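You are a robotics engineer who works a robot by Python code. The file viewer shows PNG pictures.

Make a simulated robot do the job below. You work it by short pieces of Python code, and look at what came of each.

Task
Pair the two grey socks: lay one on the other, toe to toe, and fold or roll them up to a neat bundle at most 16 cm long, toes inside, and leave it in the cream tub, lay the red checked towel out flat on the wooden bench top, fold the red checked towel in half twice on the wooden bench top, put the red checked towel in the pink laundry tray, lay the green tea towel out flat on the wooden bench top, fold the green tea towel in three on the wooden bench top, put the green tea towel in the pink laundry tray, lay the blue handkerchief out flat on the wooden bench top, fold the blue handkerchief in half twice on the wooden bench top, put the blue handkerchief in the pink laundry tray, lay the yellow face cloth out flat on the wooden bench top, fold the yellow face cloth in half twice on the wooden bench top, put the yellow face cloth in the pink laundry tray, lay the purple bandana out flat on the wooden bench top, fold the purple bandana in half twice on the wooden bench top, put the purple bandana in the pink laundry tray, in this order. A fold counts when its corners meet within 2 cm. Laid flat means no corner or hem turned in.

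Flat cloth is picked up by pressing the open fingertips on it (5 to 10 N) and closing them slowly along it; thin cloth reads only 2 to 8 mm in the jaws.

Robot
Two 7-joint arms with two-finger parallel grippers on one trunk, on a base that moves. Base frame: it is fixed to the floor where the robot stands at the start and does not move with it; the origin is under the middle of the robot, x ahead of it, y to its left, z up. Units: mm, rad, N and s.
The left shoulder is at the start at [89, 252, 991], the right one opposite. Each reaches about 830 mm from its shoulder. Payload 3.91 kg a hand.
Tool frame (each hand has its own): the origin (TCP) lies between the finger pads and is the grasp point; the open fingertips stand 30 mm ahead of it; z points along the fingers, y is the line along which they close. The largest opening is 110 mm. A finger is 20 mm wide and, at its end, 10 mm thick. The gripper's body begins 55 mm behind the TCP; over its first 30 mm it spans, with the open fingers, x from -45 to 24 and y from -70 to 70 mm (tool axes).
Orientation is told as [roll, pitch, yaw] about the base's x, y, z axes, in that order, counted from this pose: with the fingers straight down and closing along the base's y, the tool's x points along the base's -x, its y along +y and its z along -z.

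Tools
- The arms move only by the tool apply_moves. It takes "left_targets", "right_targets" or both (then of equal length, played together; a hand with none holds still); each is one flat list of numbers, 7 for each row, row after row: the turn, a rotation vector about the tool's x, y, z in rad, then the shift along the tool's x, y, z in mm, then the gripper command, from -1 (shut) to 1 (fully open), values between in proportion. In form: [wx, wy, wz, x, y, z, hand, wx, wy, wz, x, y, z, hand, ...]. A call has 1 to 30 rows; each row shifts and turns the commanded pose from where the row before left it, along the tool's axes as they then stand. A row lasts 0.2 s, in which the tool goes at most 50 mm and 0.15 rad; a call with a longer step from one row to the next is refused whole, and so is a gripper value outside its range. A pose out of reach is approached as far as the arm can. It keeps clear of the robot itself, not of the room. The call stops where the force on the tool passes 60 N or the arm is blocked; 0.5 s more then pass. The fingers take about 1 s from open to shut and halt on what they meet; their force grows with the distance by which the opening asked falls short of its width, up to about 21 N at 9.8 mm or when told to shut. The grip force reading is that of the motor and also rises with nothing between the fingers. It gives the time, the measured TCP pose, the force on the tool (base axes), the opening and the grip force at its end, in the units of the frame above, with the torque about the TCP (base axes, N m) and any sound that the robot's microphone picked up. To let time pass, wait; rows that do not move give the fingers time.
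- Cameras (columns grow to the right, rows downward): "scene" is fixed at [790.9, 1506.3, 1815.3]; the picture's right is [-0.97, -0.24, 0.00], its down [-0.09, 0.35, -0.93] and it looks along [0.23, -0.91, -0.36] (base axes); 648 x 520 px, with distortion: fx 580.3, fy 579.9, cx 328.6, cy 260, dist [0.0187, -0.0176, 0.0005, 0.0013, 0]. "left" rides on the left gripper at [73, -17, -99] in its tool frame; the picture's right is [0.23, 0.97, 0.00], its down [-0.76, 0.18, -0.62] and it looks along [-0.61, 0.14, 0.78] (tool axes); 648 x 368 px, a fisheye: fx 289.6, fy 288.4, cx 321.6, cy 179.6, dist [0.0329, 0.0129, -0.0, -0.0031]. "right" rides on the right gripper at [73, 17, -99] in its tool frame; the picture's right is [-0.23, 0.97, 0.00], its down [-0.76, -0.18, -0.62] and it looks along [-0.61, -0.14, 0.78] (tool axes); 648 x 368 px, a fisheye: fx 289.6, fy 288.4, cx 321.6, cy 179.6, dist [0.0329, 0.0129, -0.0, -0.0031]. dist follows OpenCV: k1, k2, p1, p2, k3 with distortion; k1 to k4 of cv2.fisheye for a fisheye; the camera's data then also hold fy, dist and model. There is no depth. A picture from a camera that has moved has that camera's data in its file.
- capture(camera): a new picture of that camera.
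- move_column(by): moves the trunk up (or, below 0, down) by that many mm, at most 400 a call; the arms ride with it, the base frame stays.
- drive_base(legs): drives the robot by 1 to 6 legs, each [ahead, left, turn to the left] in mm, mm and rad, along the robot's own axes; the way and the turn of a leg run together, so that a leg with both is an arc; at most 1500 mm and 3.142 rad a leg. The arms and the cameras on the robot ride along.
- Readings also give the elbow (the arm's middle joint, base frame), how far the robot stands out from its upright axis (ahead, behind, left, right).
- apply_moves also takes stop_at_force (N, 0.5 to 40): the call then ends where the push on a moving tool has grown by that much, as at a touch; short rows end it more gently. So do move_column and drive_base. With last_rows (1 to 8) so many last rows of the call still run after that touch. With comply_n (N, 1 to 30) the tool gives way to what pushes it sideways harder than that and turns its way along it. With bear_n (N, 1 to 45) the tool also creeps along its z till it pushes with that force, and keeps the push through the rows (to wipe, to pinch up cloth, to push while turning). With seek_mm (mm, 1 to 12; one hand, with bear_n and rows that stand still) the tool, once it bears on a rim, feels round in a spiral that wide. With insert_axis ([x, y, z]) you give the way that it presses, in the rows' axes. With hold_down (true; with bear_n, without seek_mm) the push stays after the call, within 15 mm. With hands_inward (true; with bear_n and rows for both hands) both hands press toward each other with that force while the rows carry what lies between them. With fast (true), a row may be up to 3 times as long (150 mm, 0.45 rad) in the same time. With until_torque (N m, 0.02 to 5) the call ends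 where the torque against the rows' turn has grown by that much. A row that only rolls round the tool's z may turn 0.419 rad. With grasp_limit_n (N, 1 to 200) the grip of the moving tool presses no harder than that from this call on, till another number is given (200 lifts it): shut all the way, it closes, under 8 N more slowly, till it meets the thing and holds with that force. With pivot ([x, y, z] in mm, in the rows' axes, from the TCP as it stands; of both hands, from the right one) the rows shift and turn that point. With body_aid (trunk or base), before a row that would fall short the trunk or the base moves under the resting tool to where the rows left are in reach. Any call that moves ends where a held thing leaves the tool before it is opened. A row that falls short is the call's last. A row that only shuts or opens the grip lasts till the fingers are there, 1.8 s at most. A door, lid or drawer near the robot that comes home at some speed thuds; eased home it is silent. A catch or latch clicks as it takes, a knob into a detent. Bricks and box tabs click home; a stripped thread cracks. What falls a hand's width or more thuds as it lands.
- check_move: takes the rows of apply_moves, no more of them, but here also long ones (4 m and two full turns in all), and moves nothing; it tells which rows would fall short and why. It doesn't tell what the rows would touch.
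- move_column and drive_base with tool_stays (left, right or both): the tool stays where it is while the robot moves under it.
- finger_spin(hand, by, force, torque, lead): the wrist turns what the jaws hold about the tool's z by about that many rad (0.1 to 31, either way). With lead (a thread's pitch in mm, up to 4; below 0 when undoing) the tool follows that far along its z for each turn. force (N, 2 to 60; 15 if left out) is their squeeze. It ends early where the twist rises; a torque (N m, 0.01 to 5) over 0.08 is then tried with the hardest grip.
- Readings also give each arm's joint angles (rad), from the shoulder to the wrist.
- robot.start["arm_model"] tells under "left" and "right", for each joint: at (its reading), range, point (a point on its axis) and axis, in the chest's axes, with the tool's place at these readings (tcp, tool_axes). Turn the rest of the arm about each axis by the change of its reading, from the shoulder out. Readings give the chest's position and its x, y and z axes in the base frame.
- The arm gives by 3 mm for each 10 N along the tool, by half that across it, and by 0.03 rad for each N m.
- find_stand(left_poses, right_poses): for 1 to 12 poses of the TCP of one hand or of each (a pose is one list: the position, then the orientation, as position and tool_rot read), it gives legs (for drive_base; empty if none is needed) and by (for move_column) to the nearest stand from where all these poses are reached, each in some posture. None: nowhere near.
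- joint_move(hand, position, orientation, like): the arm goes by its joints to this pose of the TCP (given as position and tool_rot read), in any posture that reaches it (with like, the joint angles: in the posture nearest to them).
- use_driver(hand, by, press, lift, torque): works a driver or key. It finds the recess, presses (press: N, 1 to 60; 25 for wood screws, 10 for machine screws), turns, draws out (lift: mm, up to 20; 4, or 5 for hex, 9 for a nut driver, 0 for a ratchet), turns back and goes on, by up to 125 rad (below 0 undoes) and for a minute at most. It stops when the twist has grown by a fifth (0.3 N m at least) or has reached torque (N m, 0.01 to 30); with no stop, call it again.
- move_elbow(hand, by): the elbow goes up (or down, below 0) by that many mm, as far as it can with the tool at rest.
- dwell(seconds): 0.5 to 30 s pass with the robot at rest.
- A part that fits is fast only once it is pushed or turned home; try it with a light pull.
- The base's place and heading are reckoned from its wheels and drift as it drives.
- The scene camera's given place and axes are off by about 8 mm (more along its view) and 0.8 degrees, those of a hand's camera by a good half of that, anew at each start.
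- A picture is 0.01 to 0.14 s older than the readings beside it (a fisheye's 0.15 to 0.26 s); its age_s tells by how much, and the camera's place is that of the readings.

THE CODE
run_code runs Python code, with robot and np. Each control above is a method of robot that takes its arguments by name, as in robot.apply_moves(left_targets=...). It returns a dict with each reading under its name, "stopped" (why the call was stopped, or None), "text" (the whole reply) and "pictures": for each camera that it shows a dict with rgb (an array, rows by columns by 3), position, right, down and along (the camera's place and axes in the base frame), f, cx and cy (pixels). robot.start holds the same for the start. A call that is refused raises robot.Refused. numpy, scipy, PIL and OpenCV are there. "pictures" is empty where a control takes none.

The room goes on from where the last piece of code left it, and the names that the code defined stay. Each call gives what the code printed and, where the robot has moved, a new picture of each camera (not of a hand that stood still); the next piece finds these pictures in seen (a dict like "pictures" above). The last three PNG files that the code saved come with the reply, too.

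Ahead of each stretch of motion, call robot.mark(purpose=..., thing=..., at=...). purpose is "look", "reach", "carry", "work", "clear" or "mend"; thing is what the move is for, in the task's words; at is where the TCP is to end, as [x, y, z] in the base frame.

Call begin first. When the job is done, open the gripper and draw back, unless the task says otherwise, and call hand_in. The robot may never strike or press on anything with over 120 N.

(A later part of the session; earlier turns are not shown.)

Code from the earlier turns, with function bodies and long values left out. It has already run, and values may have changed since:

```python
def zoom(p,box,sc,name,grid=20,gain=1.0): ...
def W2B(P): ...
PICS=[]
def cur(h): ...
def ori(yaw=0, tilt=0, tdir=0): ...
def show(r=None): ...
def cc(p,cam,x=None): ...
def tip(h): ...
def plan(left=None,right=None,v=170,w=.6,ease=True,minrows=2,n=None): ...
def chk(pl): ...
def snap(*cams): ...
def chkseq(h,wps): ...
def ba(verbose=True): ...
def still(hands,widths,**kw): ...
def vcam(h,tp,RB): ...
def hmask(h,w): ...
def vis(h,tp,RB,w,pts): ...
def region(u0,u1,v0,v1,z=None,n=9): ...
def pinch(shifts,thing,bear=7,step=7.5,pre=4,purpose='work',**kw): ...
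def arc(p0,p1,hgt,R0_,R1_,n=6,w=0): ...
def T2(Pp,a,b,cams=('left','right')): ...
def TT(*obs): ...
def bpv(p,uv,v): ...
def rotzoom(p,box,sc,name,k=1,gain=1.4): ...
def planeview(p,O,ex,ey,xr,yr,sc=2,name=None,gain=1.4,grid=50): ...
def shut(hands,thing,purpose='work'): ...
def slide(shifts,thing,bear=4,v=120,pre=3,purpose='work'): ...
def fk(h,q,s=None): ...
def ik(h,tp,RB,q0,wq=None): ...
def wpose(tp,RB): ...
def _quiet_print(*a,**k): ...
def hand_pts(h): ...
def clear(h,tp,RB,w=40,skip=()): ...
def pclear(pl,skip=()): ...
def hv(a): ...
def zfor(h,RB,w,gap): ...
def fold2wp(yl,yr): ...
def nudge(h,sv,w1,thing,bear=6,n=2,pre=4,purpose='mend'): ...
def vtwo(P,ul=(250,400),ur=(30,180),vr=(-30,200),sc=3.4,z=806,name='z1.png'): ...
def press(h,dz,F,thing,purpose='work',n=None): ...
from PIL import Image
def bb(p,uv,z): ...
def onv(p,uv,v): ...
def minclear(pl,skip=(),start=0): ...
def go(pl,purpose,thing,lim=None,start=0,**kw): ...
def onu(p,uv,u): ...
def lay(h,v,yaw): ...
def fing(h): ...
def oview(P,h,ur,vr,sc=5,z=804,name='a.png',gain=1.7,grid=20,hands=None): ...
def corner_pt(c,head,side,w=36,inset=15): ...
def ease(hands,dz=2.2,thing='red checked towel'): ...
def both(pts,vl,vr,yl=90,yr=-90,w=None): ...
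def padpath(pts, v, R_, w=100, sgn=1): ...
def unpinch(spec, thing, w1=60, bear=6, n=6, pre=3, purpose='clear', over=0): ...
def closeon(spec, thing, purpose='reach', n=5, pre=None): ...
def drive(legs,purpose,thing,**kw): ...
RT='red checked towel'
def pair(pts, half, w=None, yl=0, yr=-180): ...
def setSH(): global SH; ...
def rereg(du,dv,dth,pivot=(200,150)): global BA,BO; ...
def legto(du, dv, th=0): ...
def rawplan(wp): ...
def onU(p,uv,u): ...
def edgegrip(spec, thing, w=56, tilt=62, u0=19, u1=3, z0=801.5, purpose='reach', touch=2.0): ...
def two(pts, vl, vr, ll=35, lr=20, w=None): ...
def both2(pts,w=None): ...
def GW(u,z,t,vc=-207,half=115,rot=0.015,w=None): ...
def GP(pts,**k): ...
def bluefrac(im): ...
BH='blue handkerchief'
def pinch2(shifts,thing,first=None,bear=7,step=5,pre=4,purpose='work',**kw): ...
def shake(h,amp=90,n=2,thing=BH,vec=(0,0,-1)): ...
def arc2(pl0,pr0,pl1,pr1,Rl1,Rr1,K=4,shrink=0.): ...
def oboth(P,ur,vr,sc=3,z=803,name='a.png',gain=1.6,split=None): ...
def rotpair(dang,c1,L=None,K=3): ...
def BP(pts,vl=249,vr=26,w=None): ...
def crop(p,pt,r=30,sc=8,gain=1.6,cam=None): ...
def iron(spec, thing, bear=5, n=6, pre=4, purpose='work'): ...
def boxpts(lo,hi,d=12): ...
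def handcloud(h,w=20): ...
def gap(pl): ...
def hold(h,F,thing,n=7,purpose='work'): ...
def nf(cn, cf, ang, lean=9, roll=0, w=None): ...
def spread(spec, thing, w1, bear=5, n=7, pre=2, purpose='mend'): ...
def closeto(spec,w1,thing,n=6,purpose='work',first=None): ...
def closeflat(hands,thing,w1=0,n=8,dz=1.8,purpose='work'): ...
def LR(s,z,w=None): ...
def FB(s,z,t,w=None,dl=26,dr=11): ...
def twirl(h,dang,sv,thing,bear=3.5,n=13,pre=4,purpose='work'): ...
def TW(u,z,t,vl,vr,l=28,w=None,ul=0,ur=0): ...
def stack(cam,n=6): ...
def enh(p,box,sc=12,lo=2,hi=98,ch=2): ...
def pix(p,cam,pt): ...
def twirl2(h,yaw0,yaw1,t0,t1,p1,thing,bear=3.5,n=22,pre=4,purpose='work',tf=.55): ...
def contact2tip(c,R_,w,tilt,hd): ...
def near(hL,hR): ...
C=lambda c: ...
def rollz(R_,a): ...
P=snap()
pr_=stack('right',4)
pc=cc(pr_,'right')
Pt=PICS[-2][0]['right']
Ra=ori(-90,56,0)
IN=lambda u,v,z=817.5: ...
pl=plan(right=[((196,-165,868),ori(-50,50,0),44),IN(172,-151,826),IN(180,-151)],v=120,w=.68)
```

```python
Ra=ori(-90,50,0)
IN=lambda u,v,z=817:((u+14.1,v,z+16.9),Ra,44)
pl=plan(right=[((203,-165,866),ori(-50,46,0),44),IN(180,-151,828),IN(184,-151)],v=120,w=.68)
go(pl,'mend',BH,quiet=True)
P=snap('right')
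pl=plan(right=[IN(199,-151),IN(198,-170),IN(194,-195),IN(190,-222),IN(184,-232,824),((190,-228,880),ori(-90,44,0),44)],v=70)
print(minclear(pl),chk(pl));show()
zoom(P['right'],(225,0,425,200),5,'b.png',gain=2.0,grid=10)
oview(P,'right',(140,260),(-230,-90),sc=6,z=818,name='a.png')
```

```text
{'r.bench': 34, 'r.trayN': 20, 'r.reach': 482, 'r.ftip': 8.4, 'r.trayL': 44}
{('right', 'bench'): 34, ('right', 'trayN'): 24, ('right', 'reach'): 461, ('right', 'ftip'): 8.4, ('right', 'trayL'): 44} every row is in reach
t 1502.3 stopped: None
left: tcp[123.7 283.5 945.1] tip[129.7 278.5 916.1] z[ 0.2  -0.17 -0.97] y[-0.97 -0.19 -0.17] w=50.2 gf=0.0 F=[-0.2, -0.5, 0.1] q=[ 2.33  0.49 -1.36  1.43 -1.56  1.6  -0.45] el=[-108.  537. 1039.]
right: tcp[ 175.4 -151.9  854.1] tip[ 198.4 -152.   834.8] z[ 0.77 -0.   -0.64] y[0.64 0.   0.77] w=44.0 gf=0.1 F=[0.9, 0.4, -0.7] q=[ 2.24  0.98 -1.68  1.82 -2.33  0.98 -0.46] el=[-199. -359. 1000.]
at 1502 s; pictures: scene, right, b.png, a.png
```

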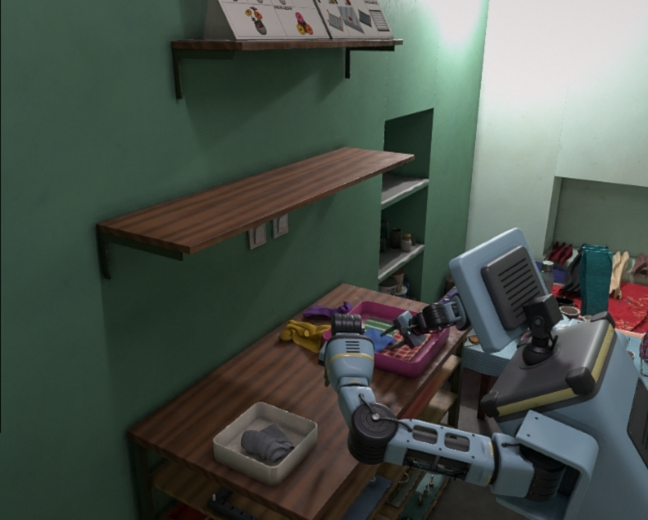

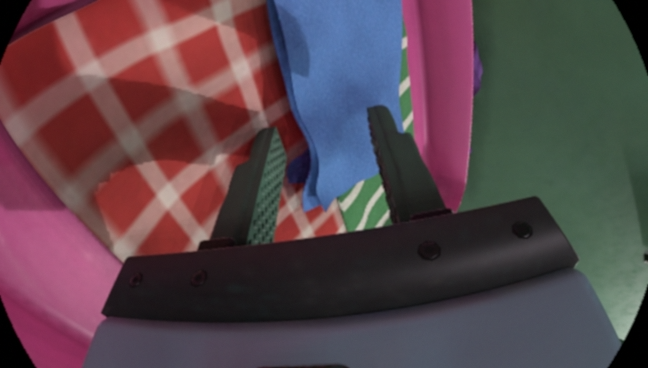

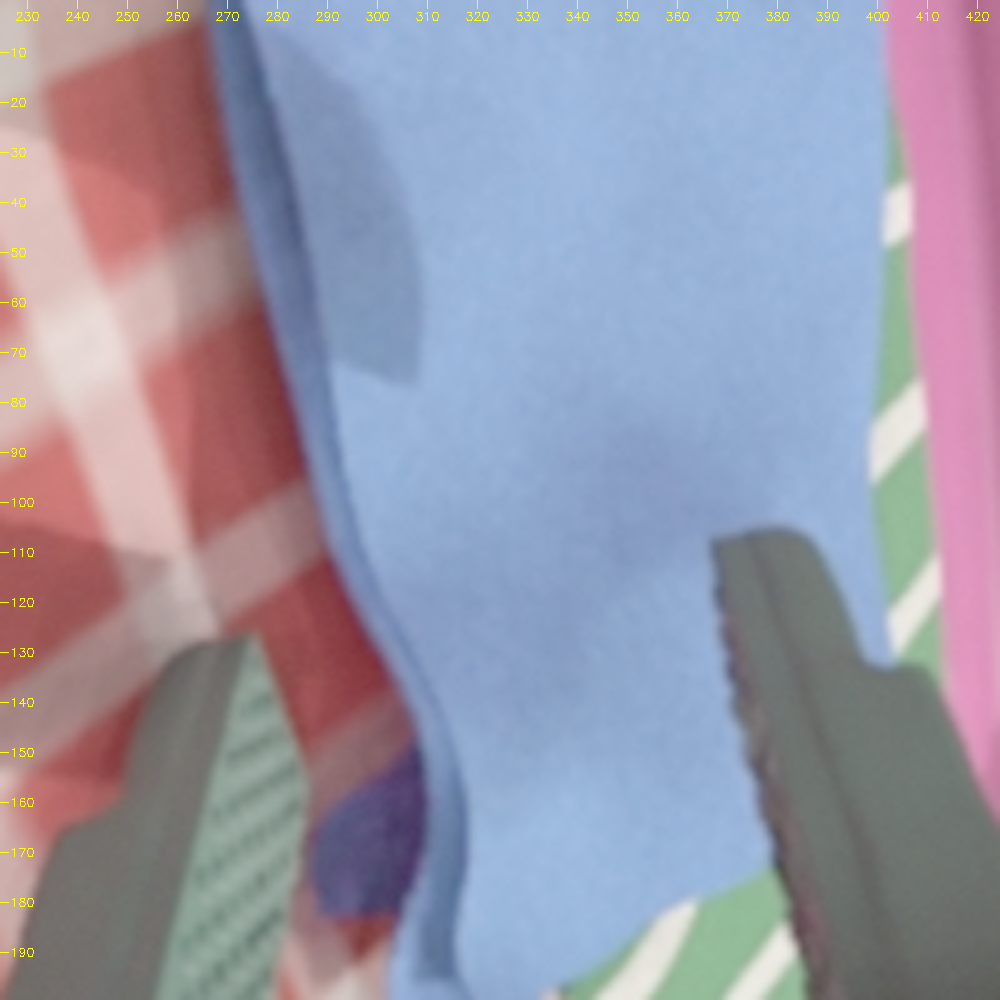

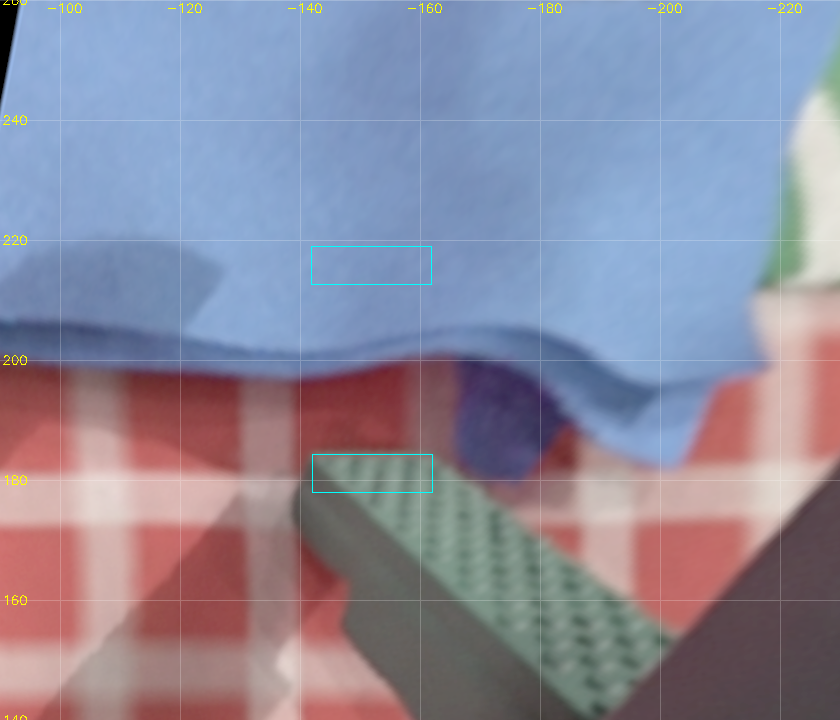

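```python
z_=815.3
pl=plan(right=[IN(203,-150,z_),IN(202,-170,z_),IN(197,-195,z_),IN(192,-222,z_),IN(188,-234,822),((196,-215,880),ori(-90,44,0),44)],v=65)
go(pl,'mend',BH)
P=snap()
zoom(P['right'],(225,0,425,200),5,'b.png',gain=2.0,grid=10)
oview(P,'right',(140,340),(-260,-90),sc=5,z=814,name='a.png')
zoom(stack('scene'),(365,325,405,358),24,'c.png',gain=1.8,grid=5)
```

```text
{'r.bench': 32, 'r.trayN': 24, 'r.reach': 464, 'r.ftip': 6.7, 'r.trayL': 42}
rows 14
t 1505.5 stopped: None
left: tcp[123.7 283.4 945.1] tip[129.6 278.4 916.1] z[ 0.2  -0.17 -0.97] y[-0.97 -0.19 -0.17] w=50.2 gf=0.1 F=[0.6, -0.4, 0.0] q=[ 2.33  0.49 -1.35  1.43 -1.56  1.6  -0.45] el=[-108.  537. 1039.]
right: tcp[ 174.3 -213.7  901. ] tip[ 195.1 -213.6  879.4] z[ 0.69  0.   -0.72] y[0.72 0.   0.69] w=44.0 gf=0.0 F=[1.1, -0.2, 0.2] q=[ 2.35  1.06 -1.64  1.7  -2.    1.03 -0.8 ] el=[-223. -376. 1020.]
at 1505 s; pictures: scene, right, b.png, a.png, c.png
```

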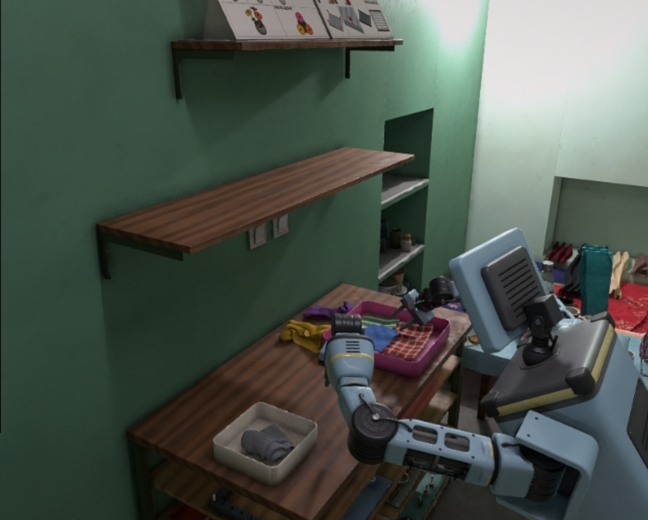

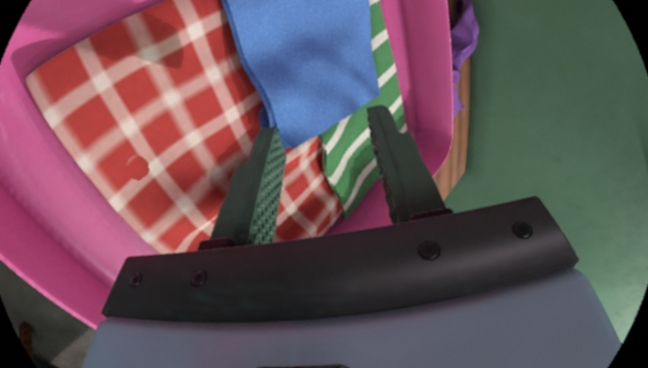

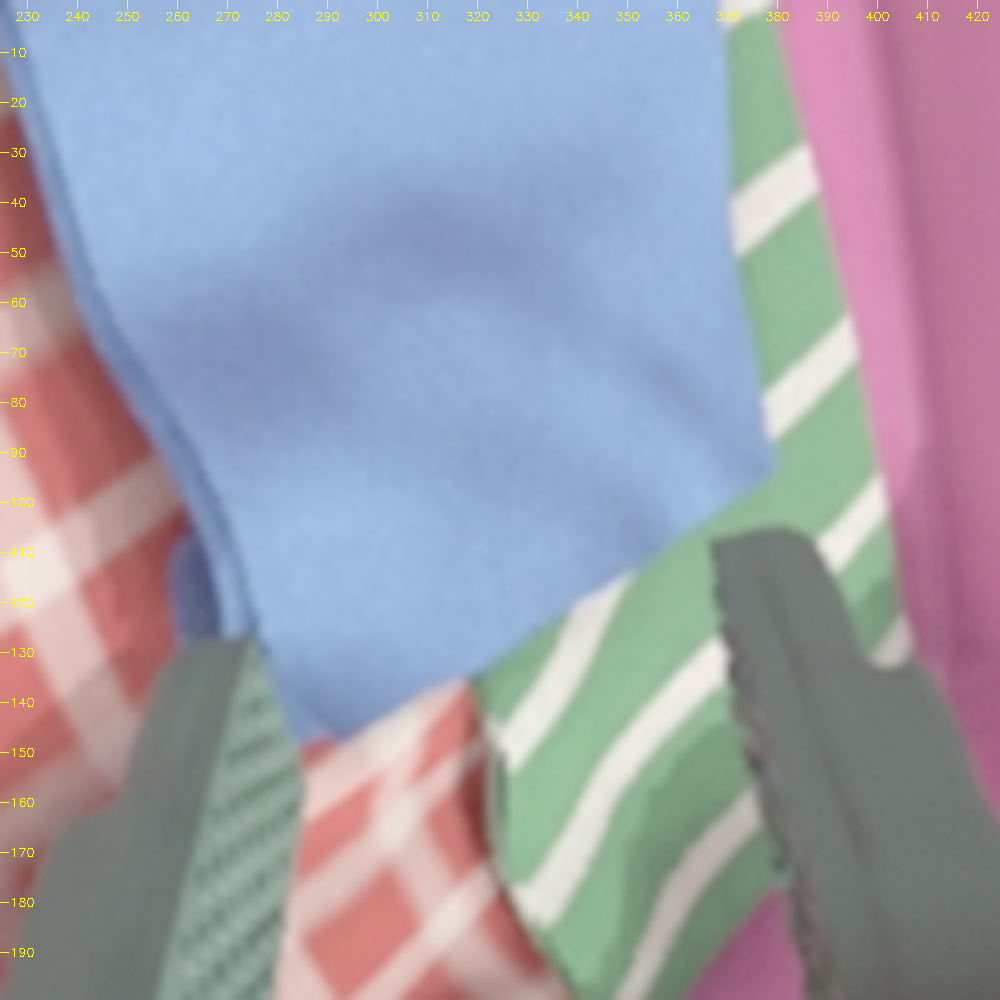

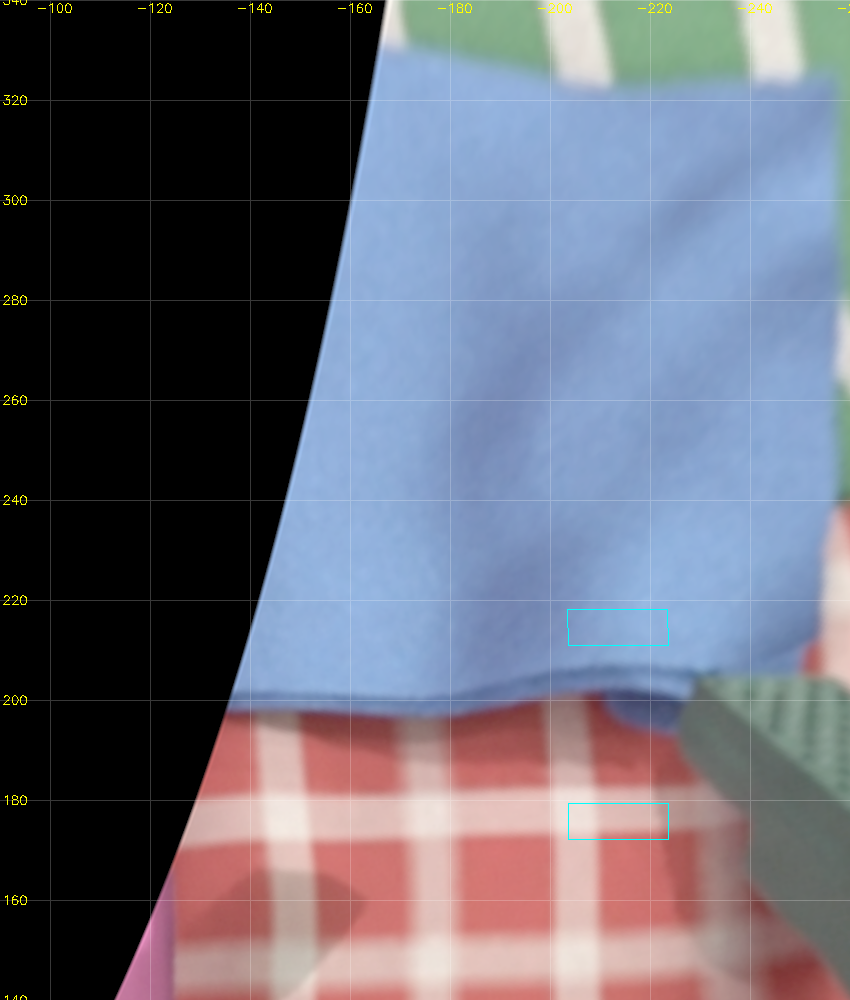

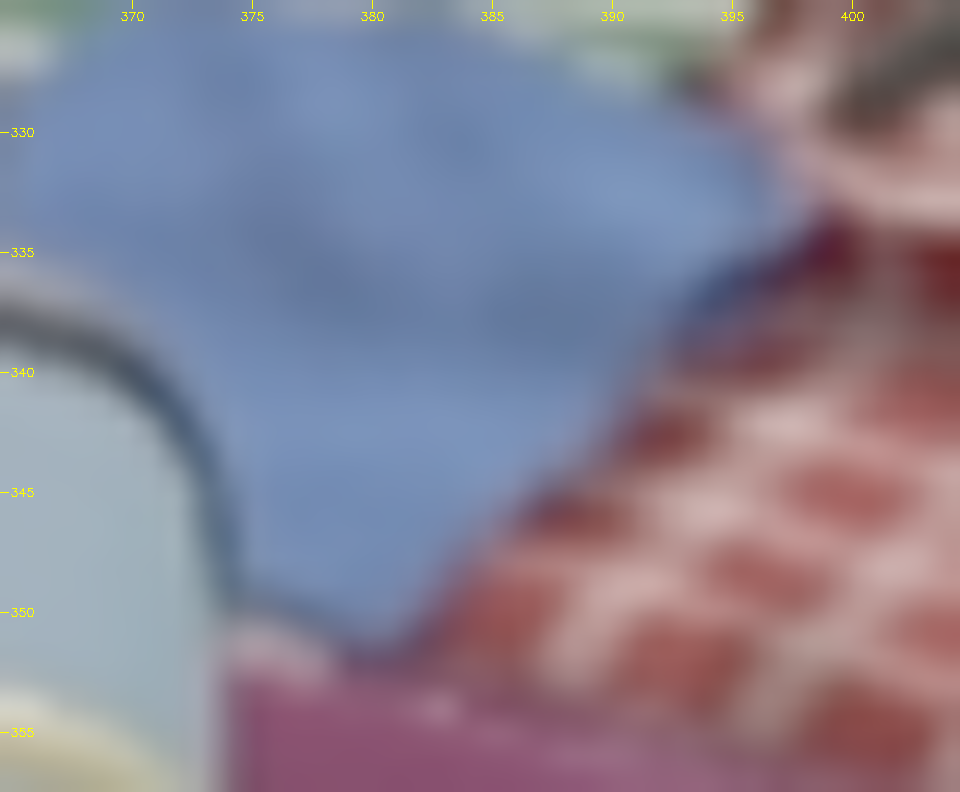

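```python
oview(P,'right',(20,420),(-420,-20),sc=2.4,z=810,name='a.png')
zoom(stack('scene'),(330,290,455,385),8,'b.png',gain=1.6,grid=10)
zoom(P['right'],(0,0,500,260),3,'c.png',gain=1.6,grid=20)
```

```text
at 1505 s; pictures: a.png, b.png, c.png
```

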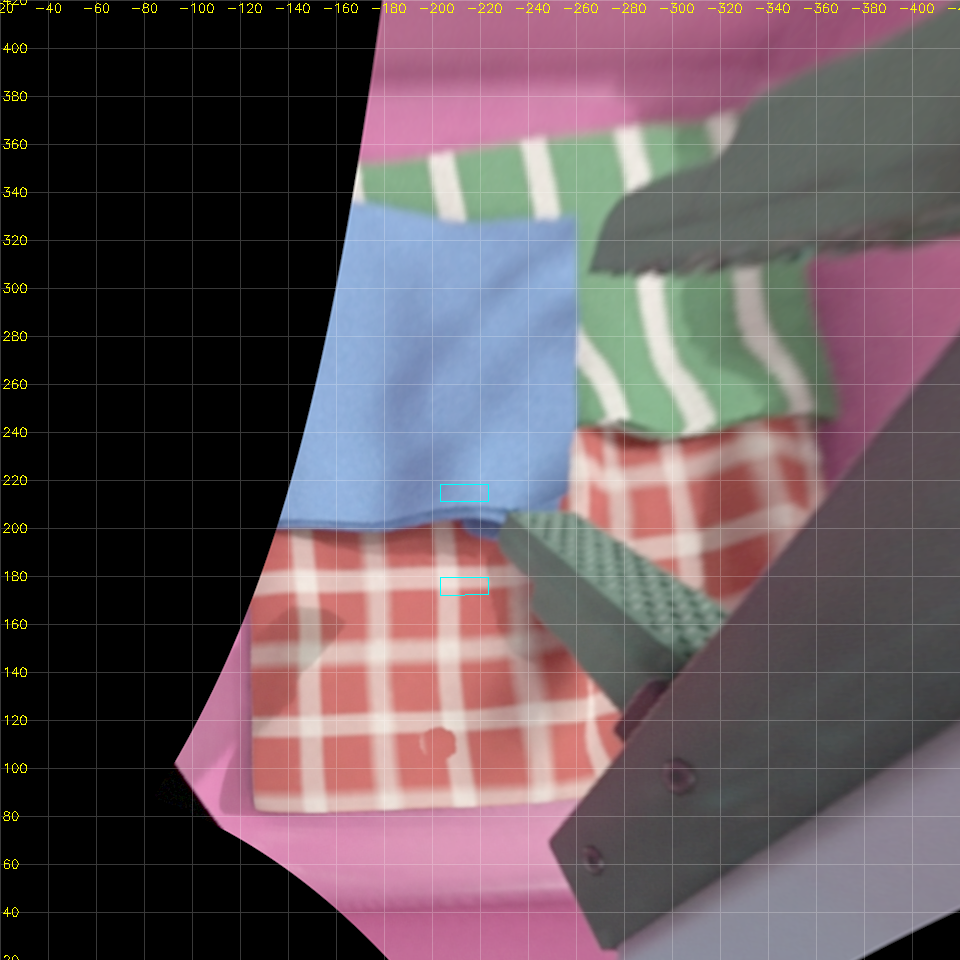

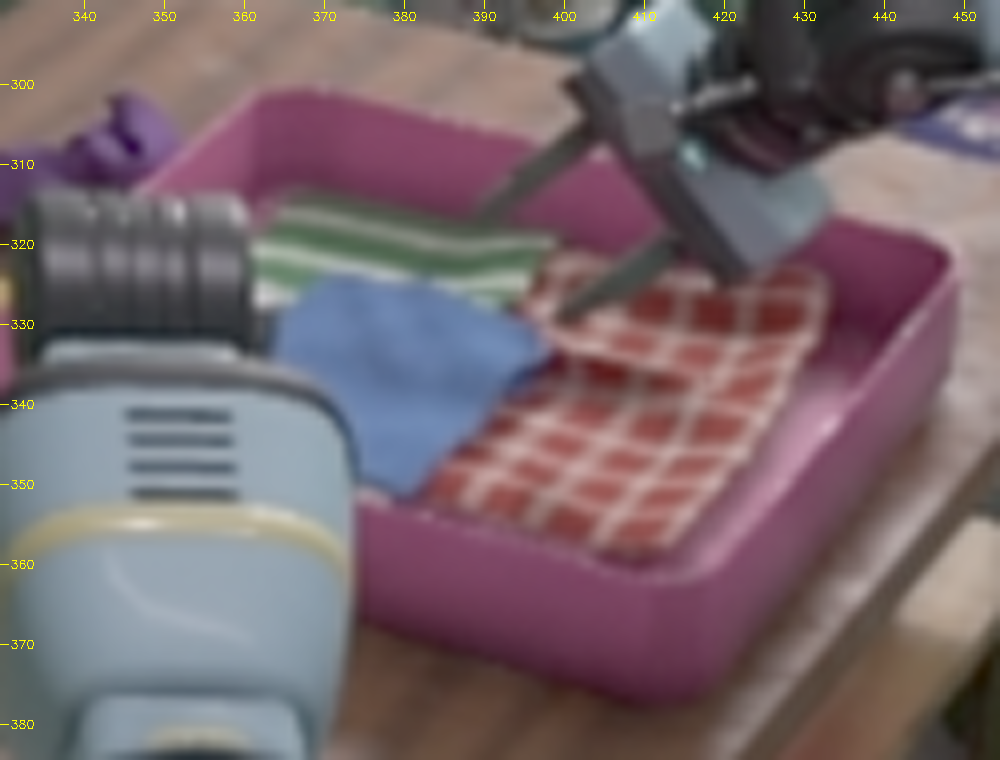

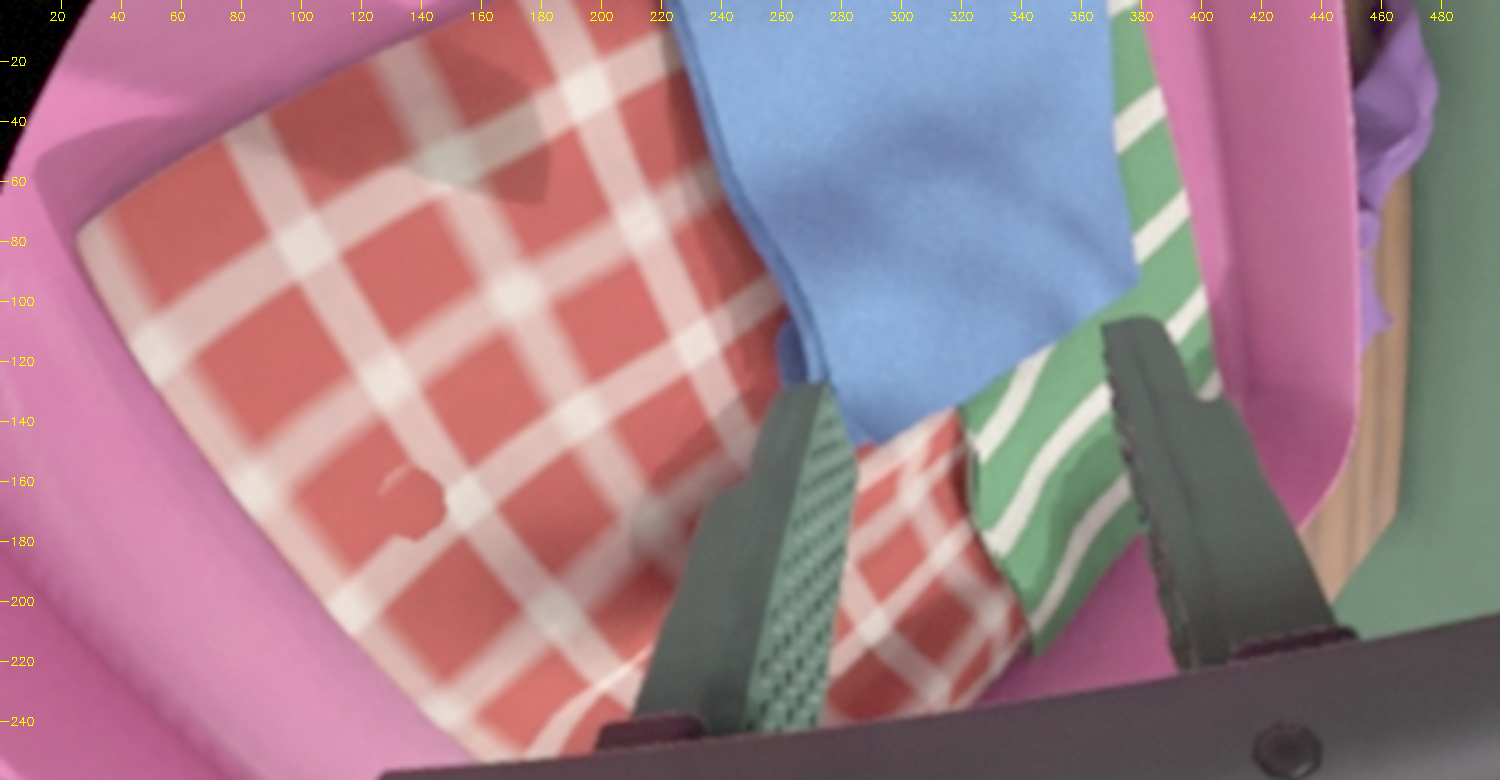

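```python
Ra=ori(-90,47,0)
IN=lambda u,v,z=818.5,w=40:((u+w/2*.682,v,z+w/2*.731),Ra,w)
pl=plan(right=[IN(182,-200,836),IN(186,-196)],v=100)
go(pl,'mend',BH,quiet=True)
P1=P;P=snap('right')
zoom(P['right'],(225,0,425,220),4,'b.png',gain=2.0,grid=10)
oview(P,'right',(140,260),(-280,-120),sc=6,z=818,name='a.png')
oview(P1,'right',(140,260),(-280,-120),sc=6,z=818,name='c.png')
print(W2B(P['right']['position']),W2B(P1['right']['position']));show()
```

```text
{'r.reach': 461, 'r.bench': 39, 'r.ftip': 10.2, 'r.trayN': 25}
[ 116.69199766 -122.62227042  934.3       ] [ 117.93761469 -139.63251551  984.7       ]
t 1506.9 stopped: None
left: tcp[123.8 283.4 945.1] tip[129.7 278.4 916.1] z[ 0.2  -0.17 -0.97] y[-0.97 -0.19 -0.17] w=50.2 gf=0.1 F=[0.1, 0.1, 0.3] q=[ 2.33  0.49 -1.35  1.43 -1.56  1.6  -0.45] el=[-108.  537. 1039.]
right: tcp[ 178.6 -196.   852.6] tip[ 200.5 -195.9  832.1] z[ 0.73  0.   -0.68] y[ 0.68 -0.01  0.73] w=40.1 gf=0.0 F=[-0.9, -0.4, -0.4] q=[ 2.27  1.04 -1.7   1.74 -2.18  0.92 -0.63] el=[-216. -371. 1002.]
at 1507 s; pictures: scene, right, b.png, a.png, c.png
```

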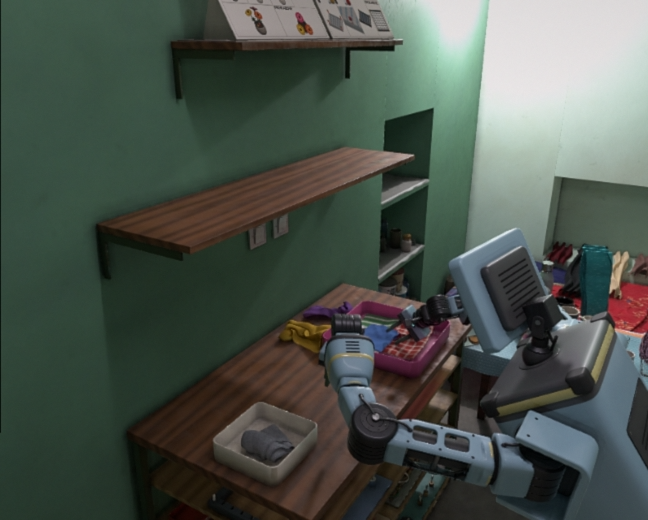

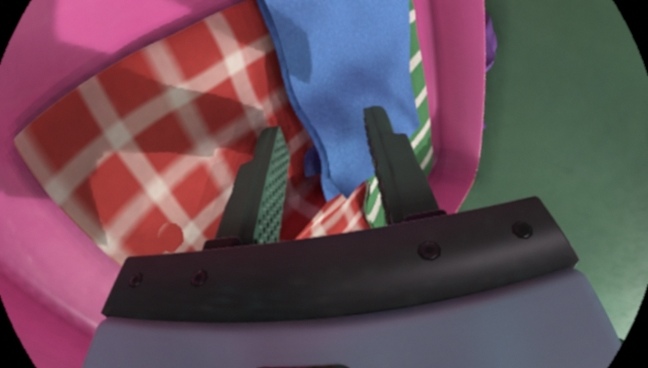

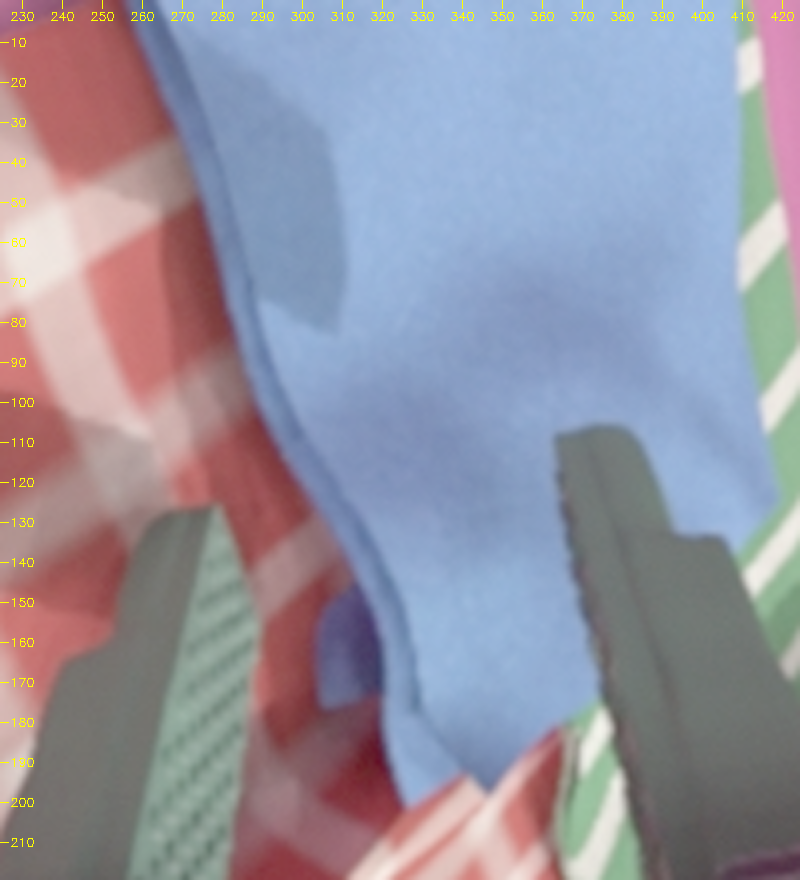

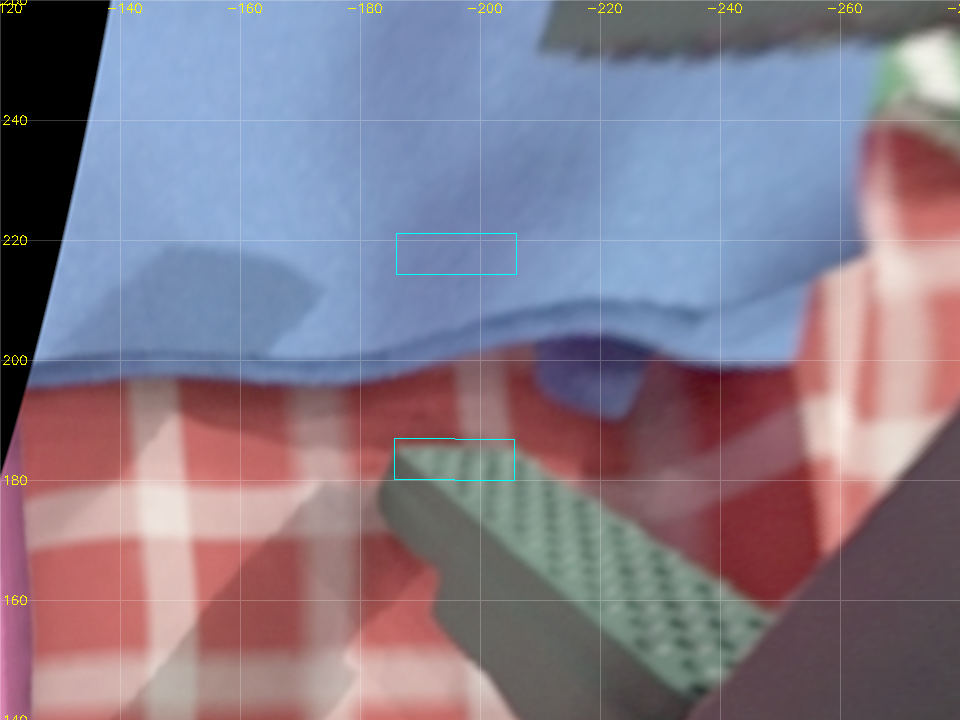

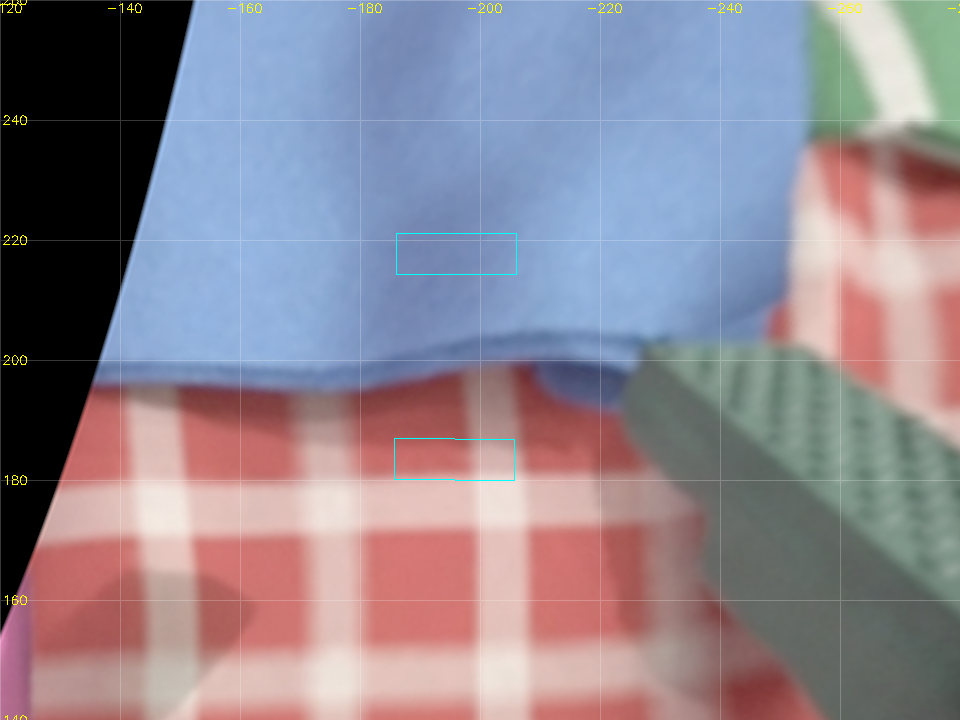

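```python
pl=plan(right=[IN(207,-195,818.5)],v=60)
go(pl,'mend',BH,quiet=True)
closeon({'right':(-12.3,0,-13.2)},BH,purpose='mend',n=5)
P=snap('right')
zoom(P['right'],(225,0,425,220),4,'b.png',gain=2.0,grid=10)
print(minclear(plan(right=[(tip('right')+[0,55,-4],None,0)])))
```

```text
{'r.bench': 38, 'r.trayN': 29, 'r.reach': 474, 'r.ftip': 9.3}
t 1510.2 stopped: None
left: tcp[123.7 283.6 945.1] tip[129.7 278.6 916.1] z[ 0.2  -0.17 -0.97] y[-0.97 -0.19 -0.17] w=50.2 gf=0.1 F=[-1.0, 0.3, 1.3] q=[ 2.33  0.49 -1.35  1.43 -1.56  1.6  -0.45] el=[-108.  537. 1039.]
right: tcp[ 187.1 -195.1  840.7] tip[ 209.1 -195.2  820.3] z[ 0.73 -0.   -0.68] y[0.68 0.   0.73] w=3.1 gf=19.0 F=[1.1, 0.2, 2.5] q=[ 2.24  1.02 -1.69  1.71 -2.2   0.91 -0.62] el=[-208. -365.  998.]
{('right', 'bench'): 22, ('right', 'trayN'): 21, ('right', 'reach'): 461, ('right', 'ftip'): 7.9, ('right', 'trayL'): 29}
at 1510 s; pictures: scene, right, b.png
```

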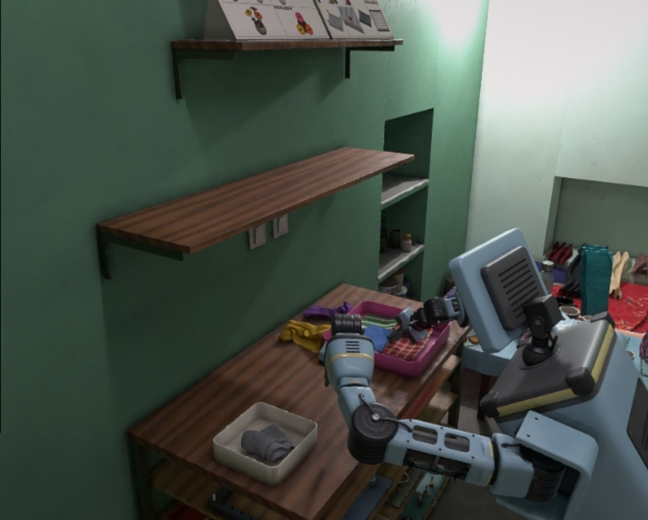

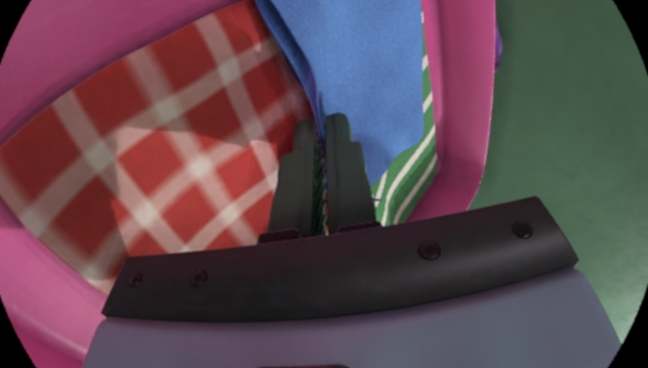

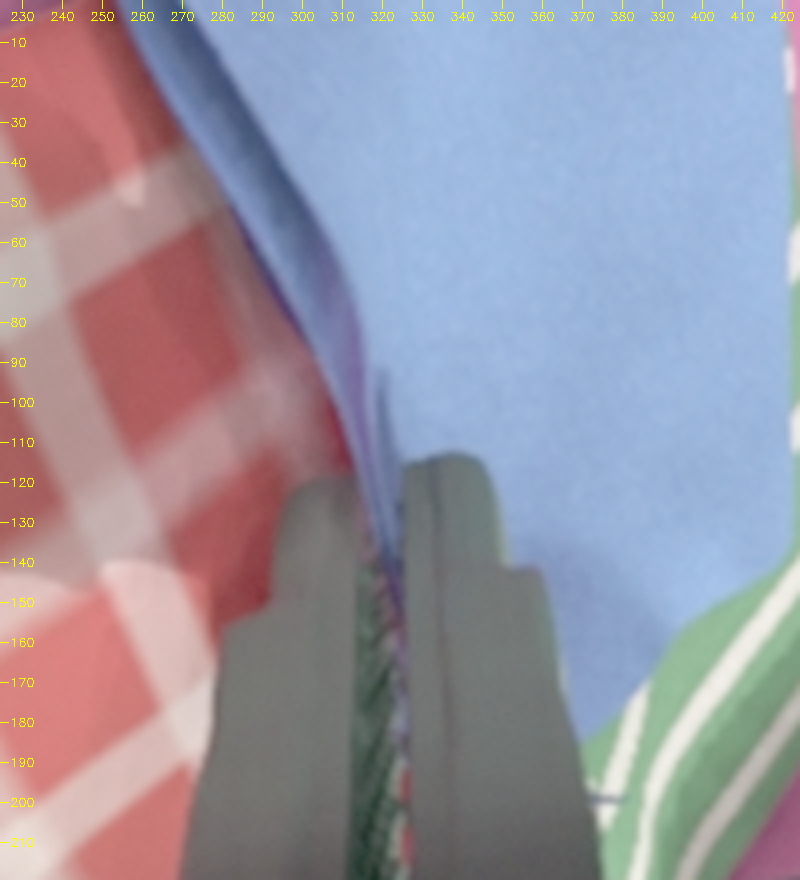

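```python
press('right',6,2.0,RT,purpose='mend',n=4)
t_=tip('right')
go(plan(right=[(t_+[-3,52,0],None,0)],v=55),'mend',RT)
P=snap()
oview(P,'right',(20,420),(-420,-20),sc=2.4,z=810,name='a.png')
zoom(stack('scene'),(330,290,455,385),8,'b.png',gain=1.6,grid=10)
```

```text
t 1511.4 stopped: stopped in row 4 (right hand): the force on the tool changed by as much as was asked; the commanded pose now lies on the row's line, as far along as the tool got
left: tcp[123.6 283.6 945.1] tip[129.6 278.6 916.1] z[ 0.2  -0.17 -0.97] y[-0.97 -0.19 -0.17] w=50.2 gf=0.0 F=[0.2, -0.5, -0.2] q=[ 2.33  0.49 -1.35  1.43 -1.56  1.6  -0.45] el=[-108.  537. 1039.]
right: tcp[ 185.6 -195.   840.7] tip[ 207.6 -195.3  820.3] z[ 0.73 -0.01 -0.68] y[0.68 0.   0.73] w=3.6 gf=19.5 F=[1.1, 0.1, 2.3] q=[ 2.24  1.02 -1.69  1.71 -2.21  0.9  -0.62] el=[-207. -368.  998.]
{'r.bench': 26, 'r.trayN': 20, 'r.reach': 460, 'r.ftip': 11.9, 'r.trayL': 33}
rows 7
t 1513.2 stopped: None
left: tcp[123.5 283.5 945.2] tip[129.5 278.5 916.2] z[ 0.2  -0.17 -0.97] y[-0.97 -0.19 -0.17] w=50.2 gf=0.1 F=[-0.9, 0.1, -0.2] q=[ 2.33  0.49 -1.35  1.43 -1.56  1.6  -0.45] el=[-108.  537. 1039.]
right: tcp[ 183.1 -143.8  840.5] tip[ 205.2 -144.1  820.1] z[ 0.73 -0.01 -0.68] y[0.68 0.   0.73] w=3.3 gf=19.2 F=[-0.5, -0.2, 3.2] q=[ 2.22  0.93 -1.66  1.76 -2.28  1.   -0.49] el=[-186. -349.  995.]
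at 1513 s; pictures: scene, right, a.png, b.png
```

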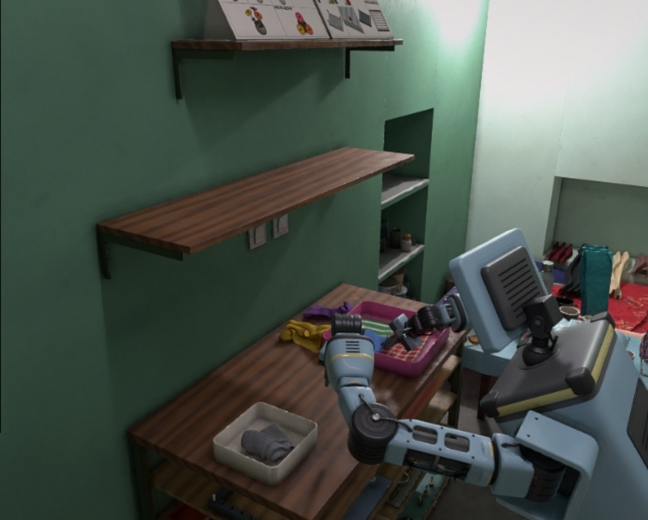

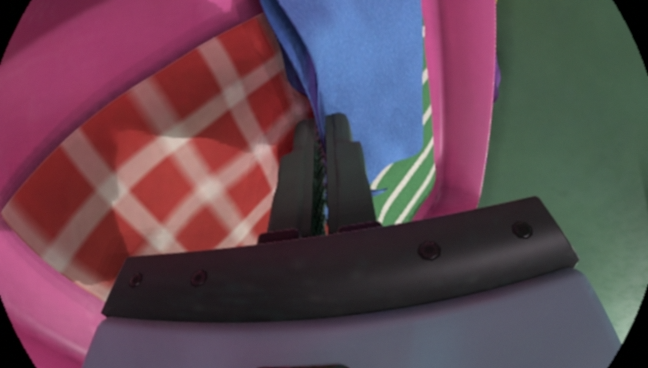

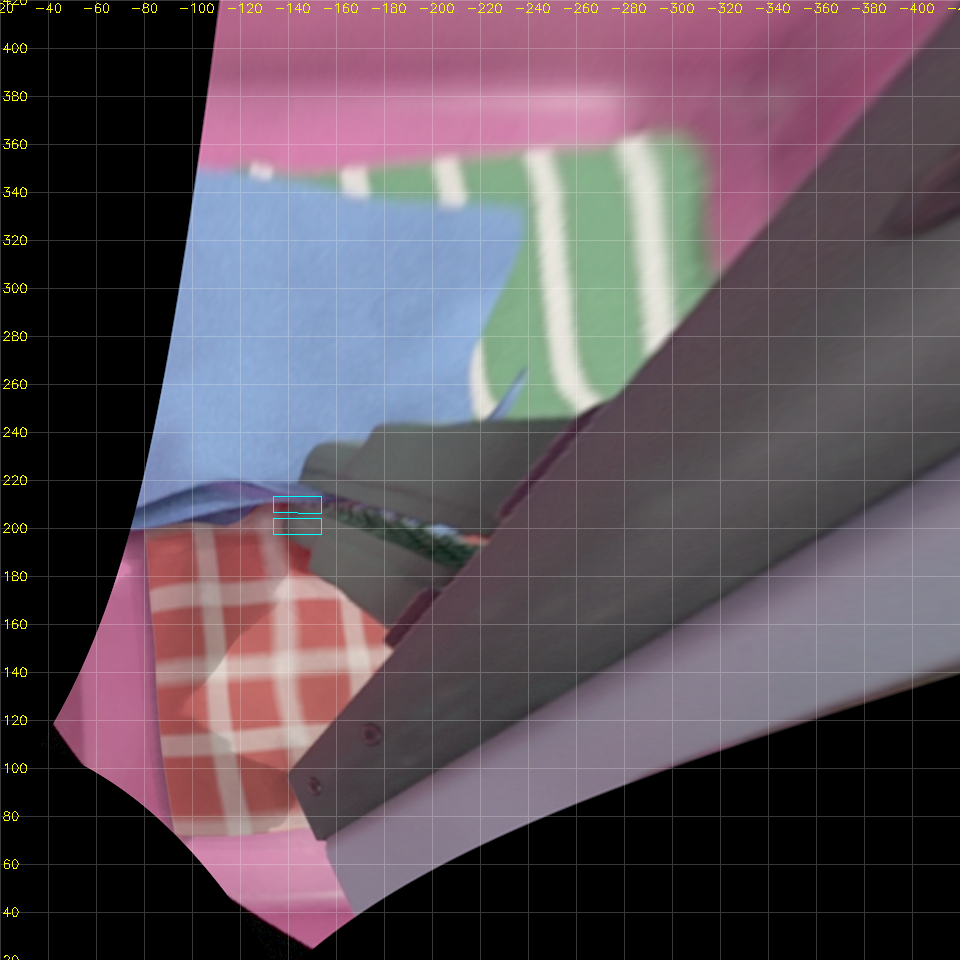

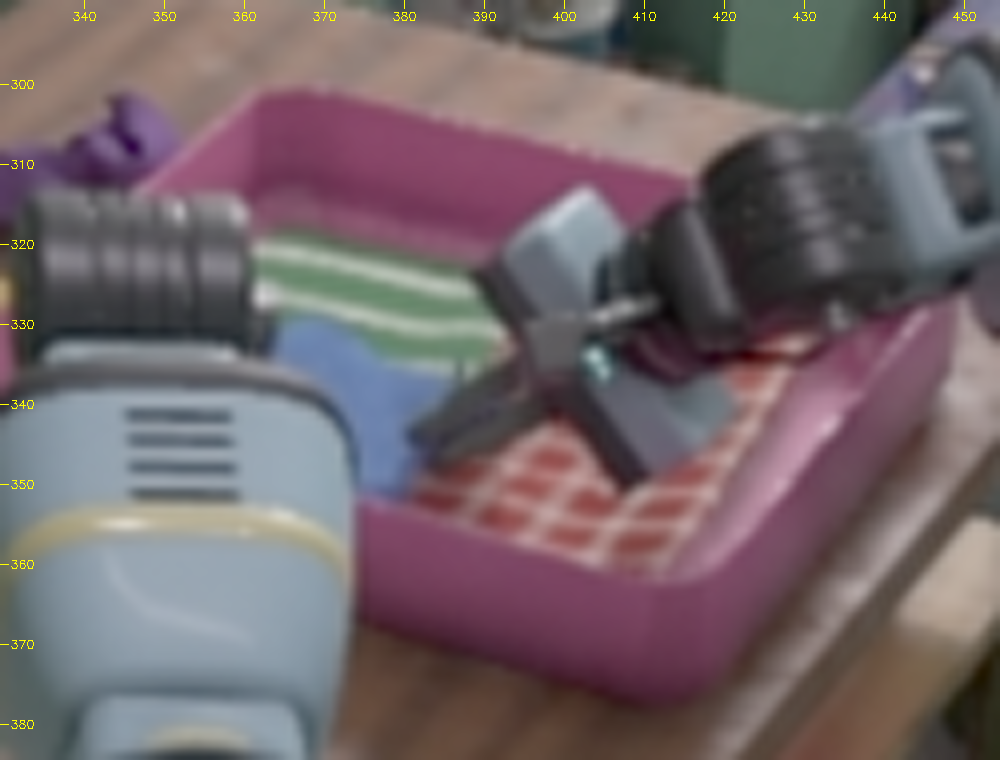

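```python
t_=tip('right');R_=cur('right')[1];y_=R_[:,1]*np.sign(R_[2,1])
pl=plan(right=[(t_+[0,10,0],None,0),(t_+[0,12,5],None,0),(t_+[0,26,5],None,0)],v=45)
go(pl,'mend',BH,quiet=True)
t_=tip('right')
pl=plan(right=[(t_+y_*6,None,15),(t_+y_*10+[-6,0,0],None,24),(t_+y_*10+[-22,0,4],None,24),(t_+[-24,-15,45],ori(-90,40,0),30),((190,-175,925),ori(-90,28,0),46)],v=100)
go(pl,'clear',BH)
P=snap()
oview(P,'right',(20,420),(-420,-20),sc=2.4,z=814,name='a.png')
zoom(stack('scene'),(330,290,455,385),8,'b.png',gain=1.6,grid=10)
zoom(P['right'],(205,0,385,160),5,'c.png',gain=2.0,grid=10)
```

```text
{'r.bench': 25, 'r.trayN': 20, 'r.reach': 450, 'r.ftip': 11.7, 'r.trayL': 32}
{'r.bench': 31, 'r.trayN': 16, 'r.reach': 512, 'r.ftip': 13.8, 'r.trayL': 35}
rows 9
t 1517.1 stopped: None
left: tcp[123.8 283.4 945. ] tip[129.7 278.4 916. ] z[ 0.2  -0.17 -0.97] y[-0.97 -0.19 -0.17] w=50.2 gf=0.0 F=[-0.9, -0.6, 1.0] q=[ 2.33  0.49 -1.35  1.43 -1.56  1.6  -0.45] el=[-110.  538. 1037.]
right: tcp[ 177.9 -175.   952.9] tip[ 192.  -174.8  926.4] z[ 0.47  0.   -0.88] y[0.88 0.   0.47] w=46.0 gf=0.3 F=[-0.1, -0.3, 0.5] q=[ 2.45  0.85 -1.57  1.46 -1.7   1.38 -0.95] el=[-170. -329. 1051.]
at 1517 s; pictures: scene, right, a.png, b.png, c.png
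```

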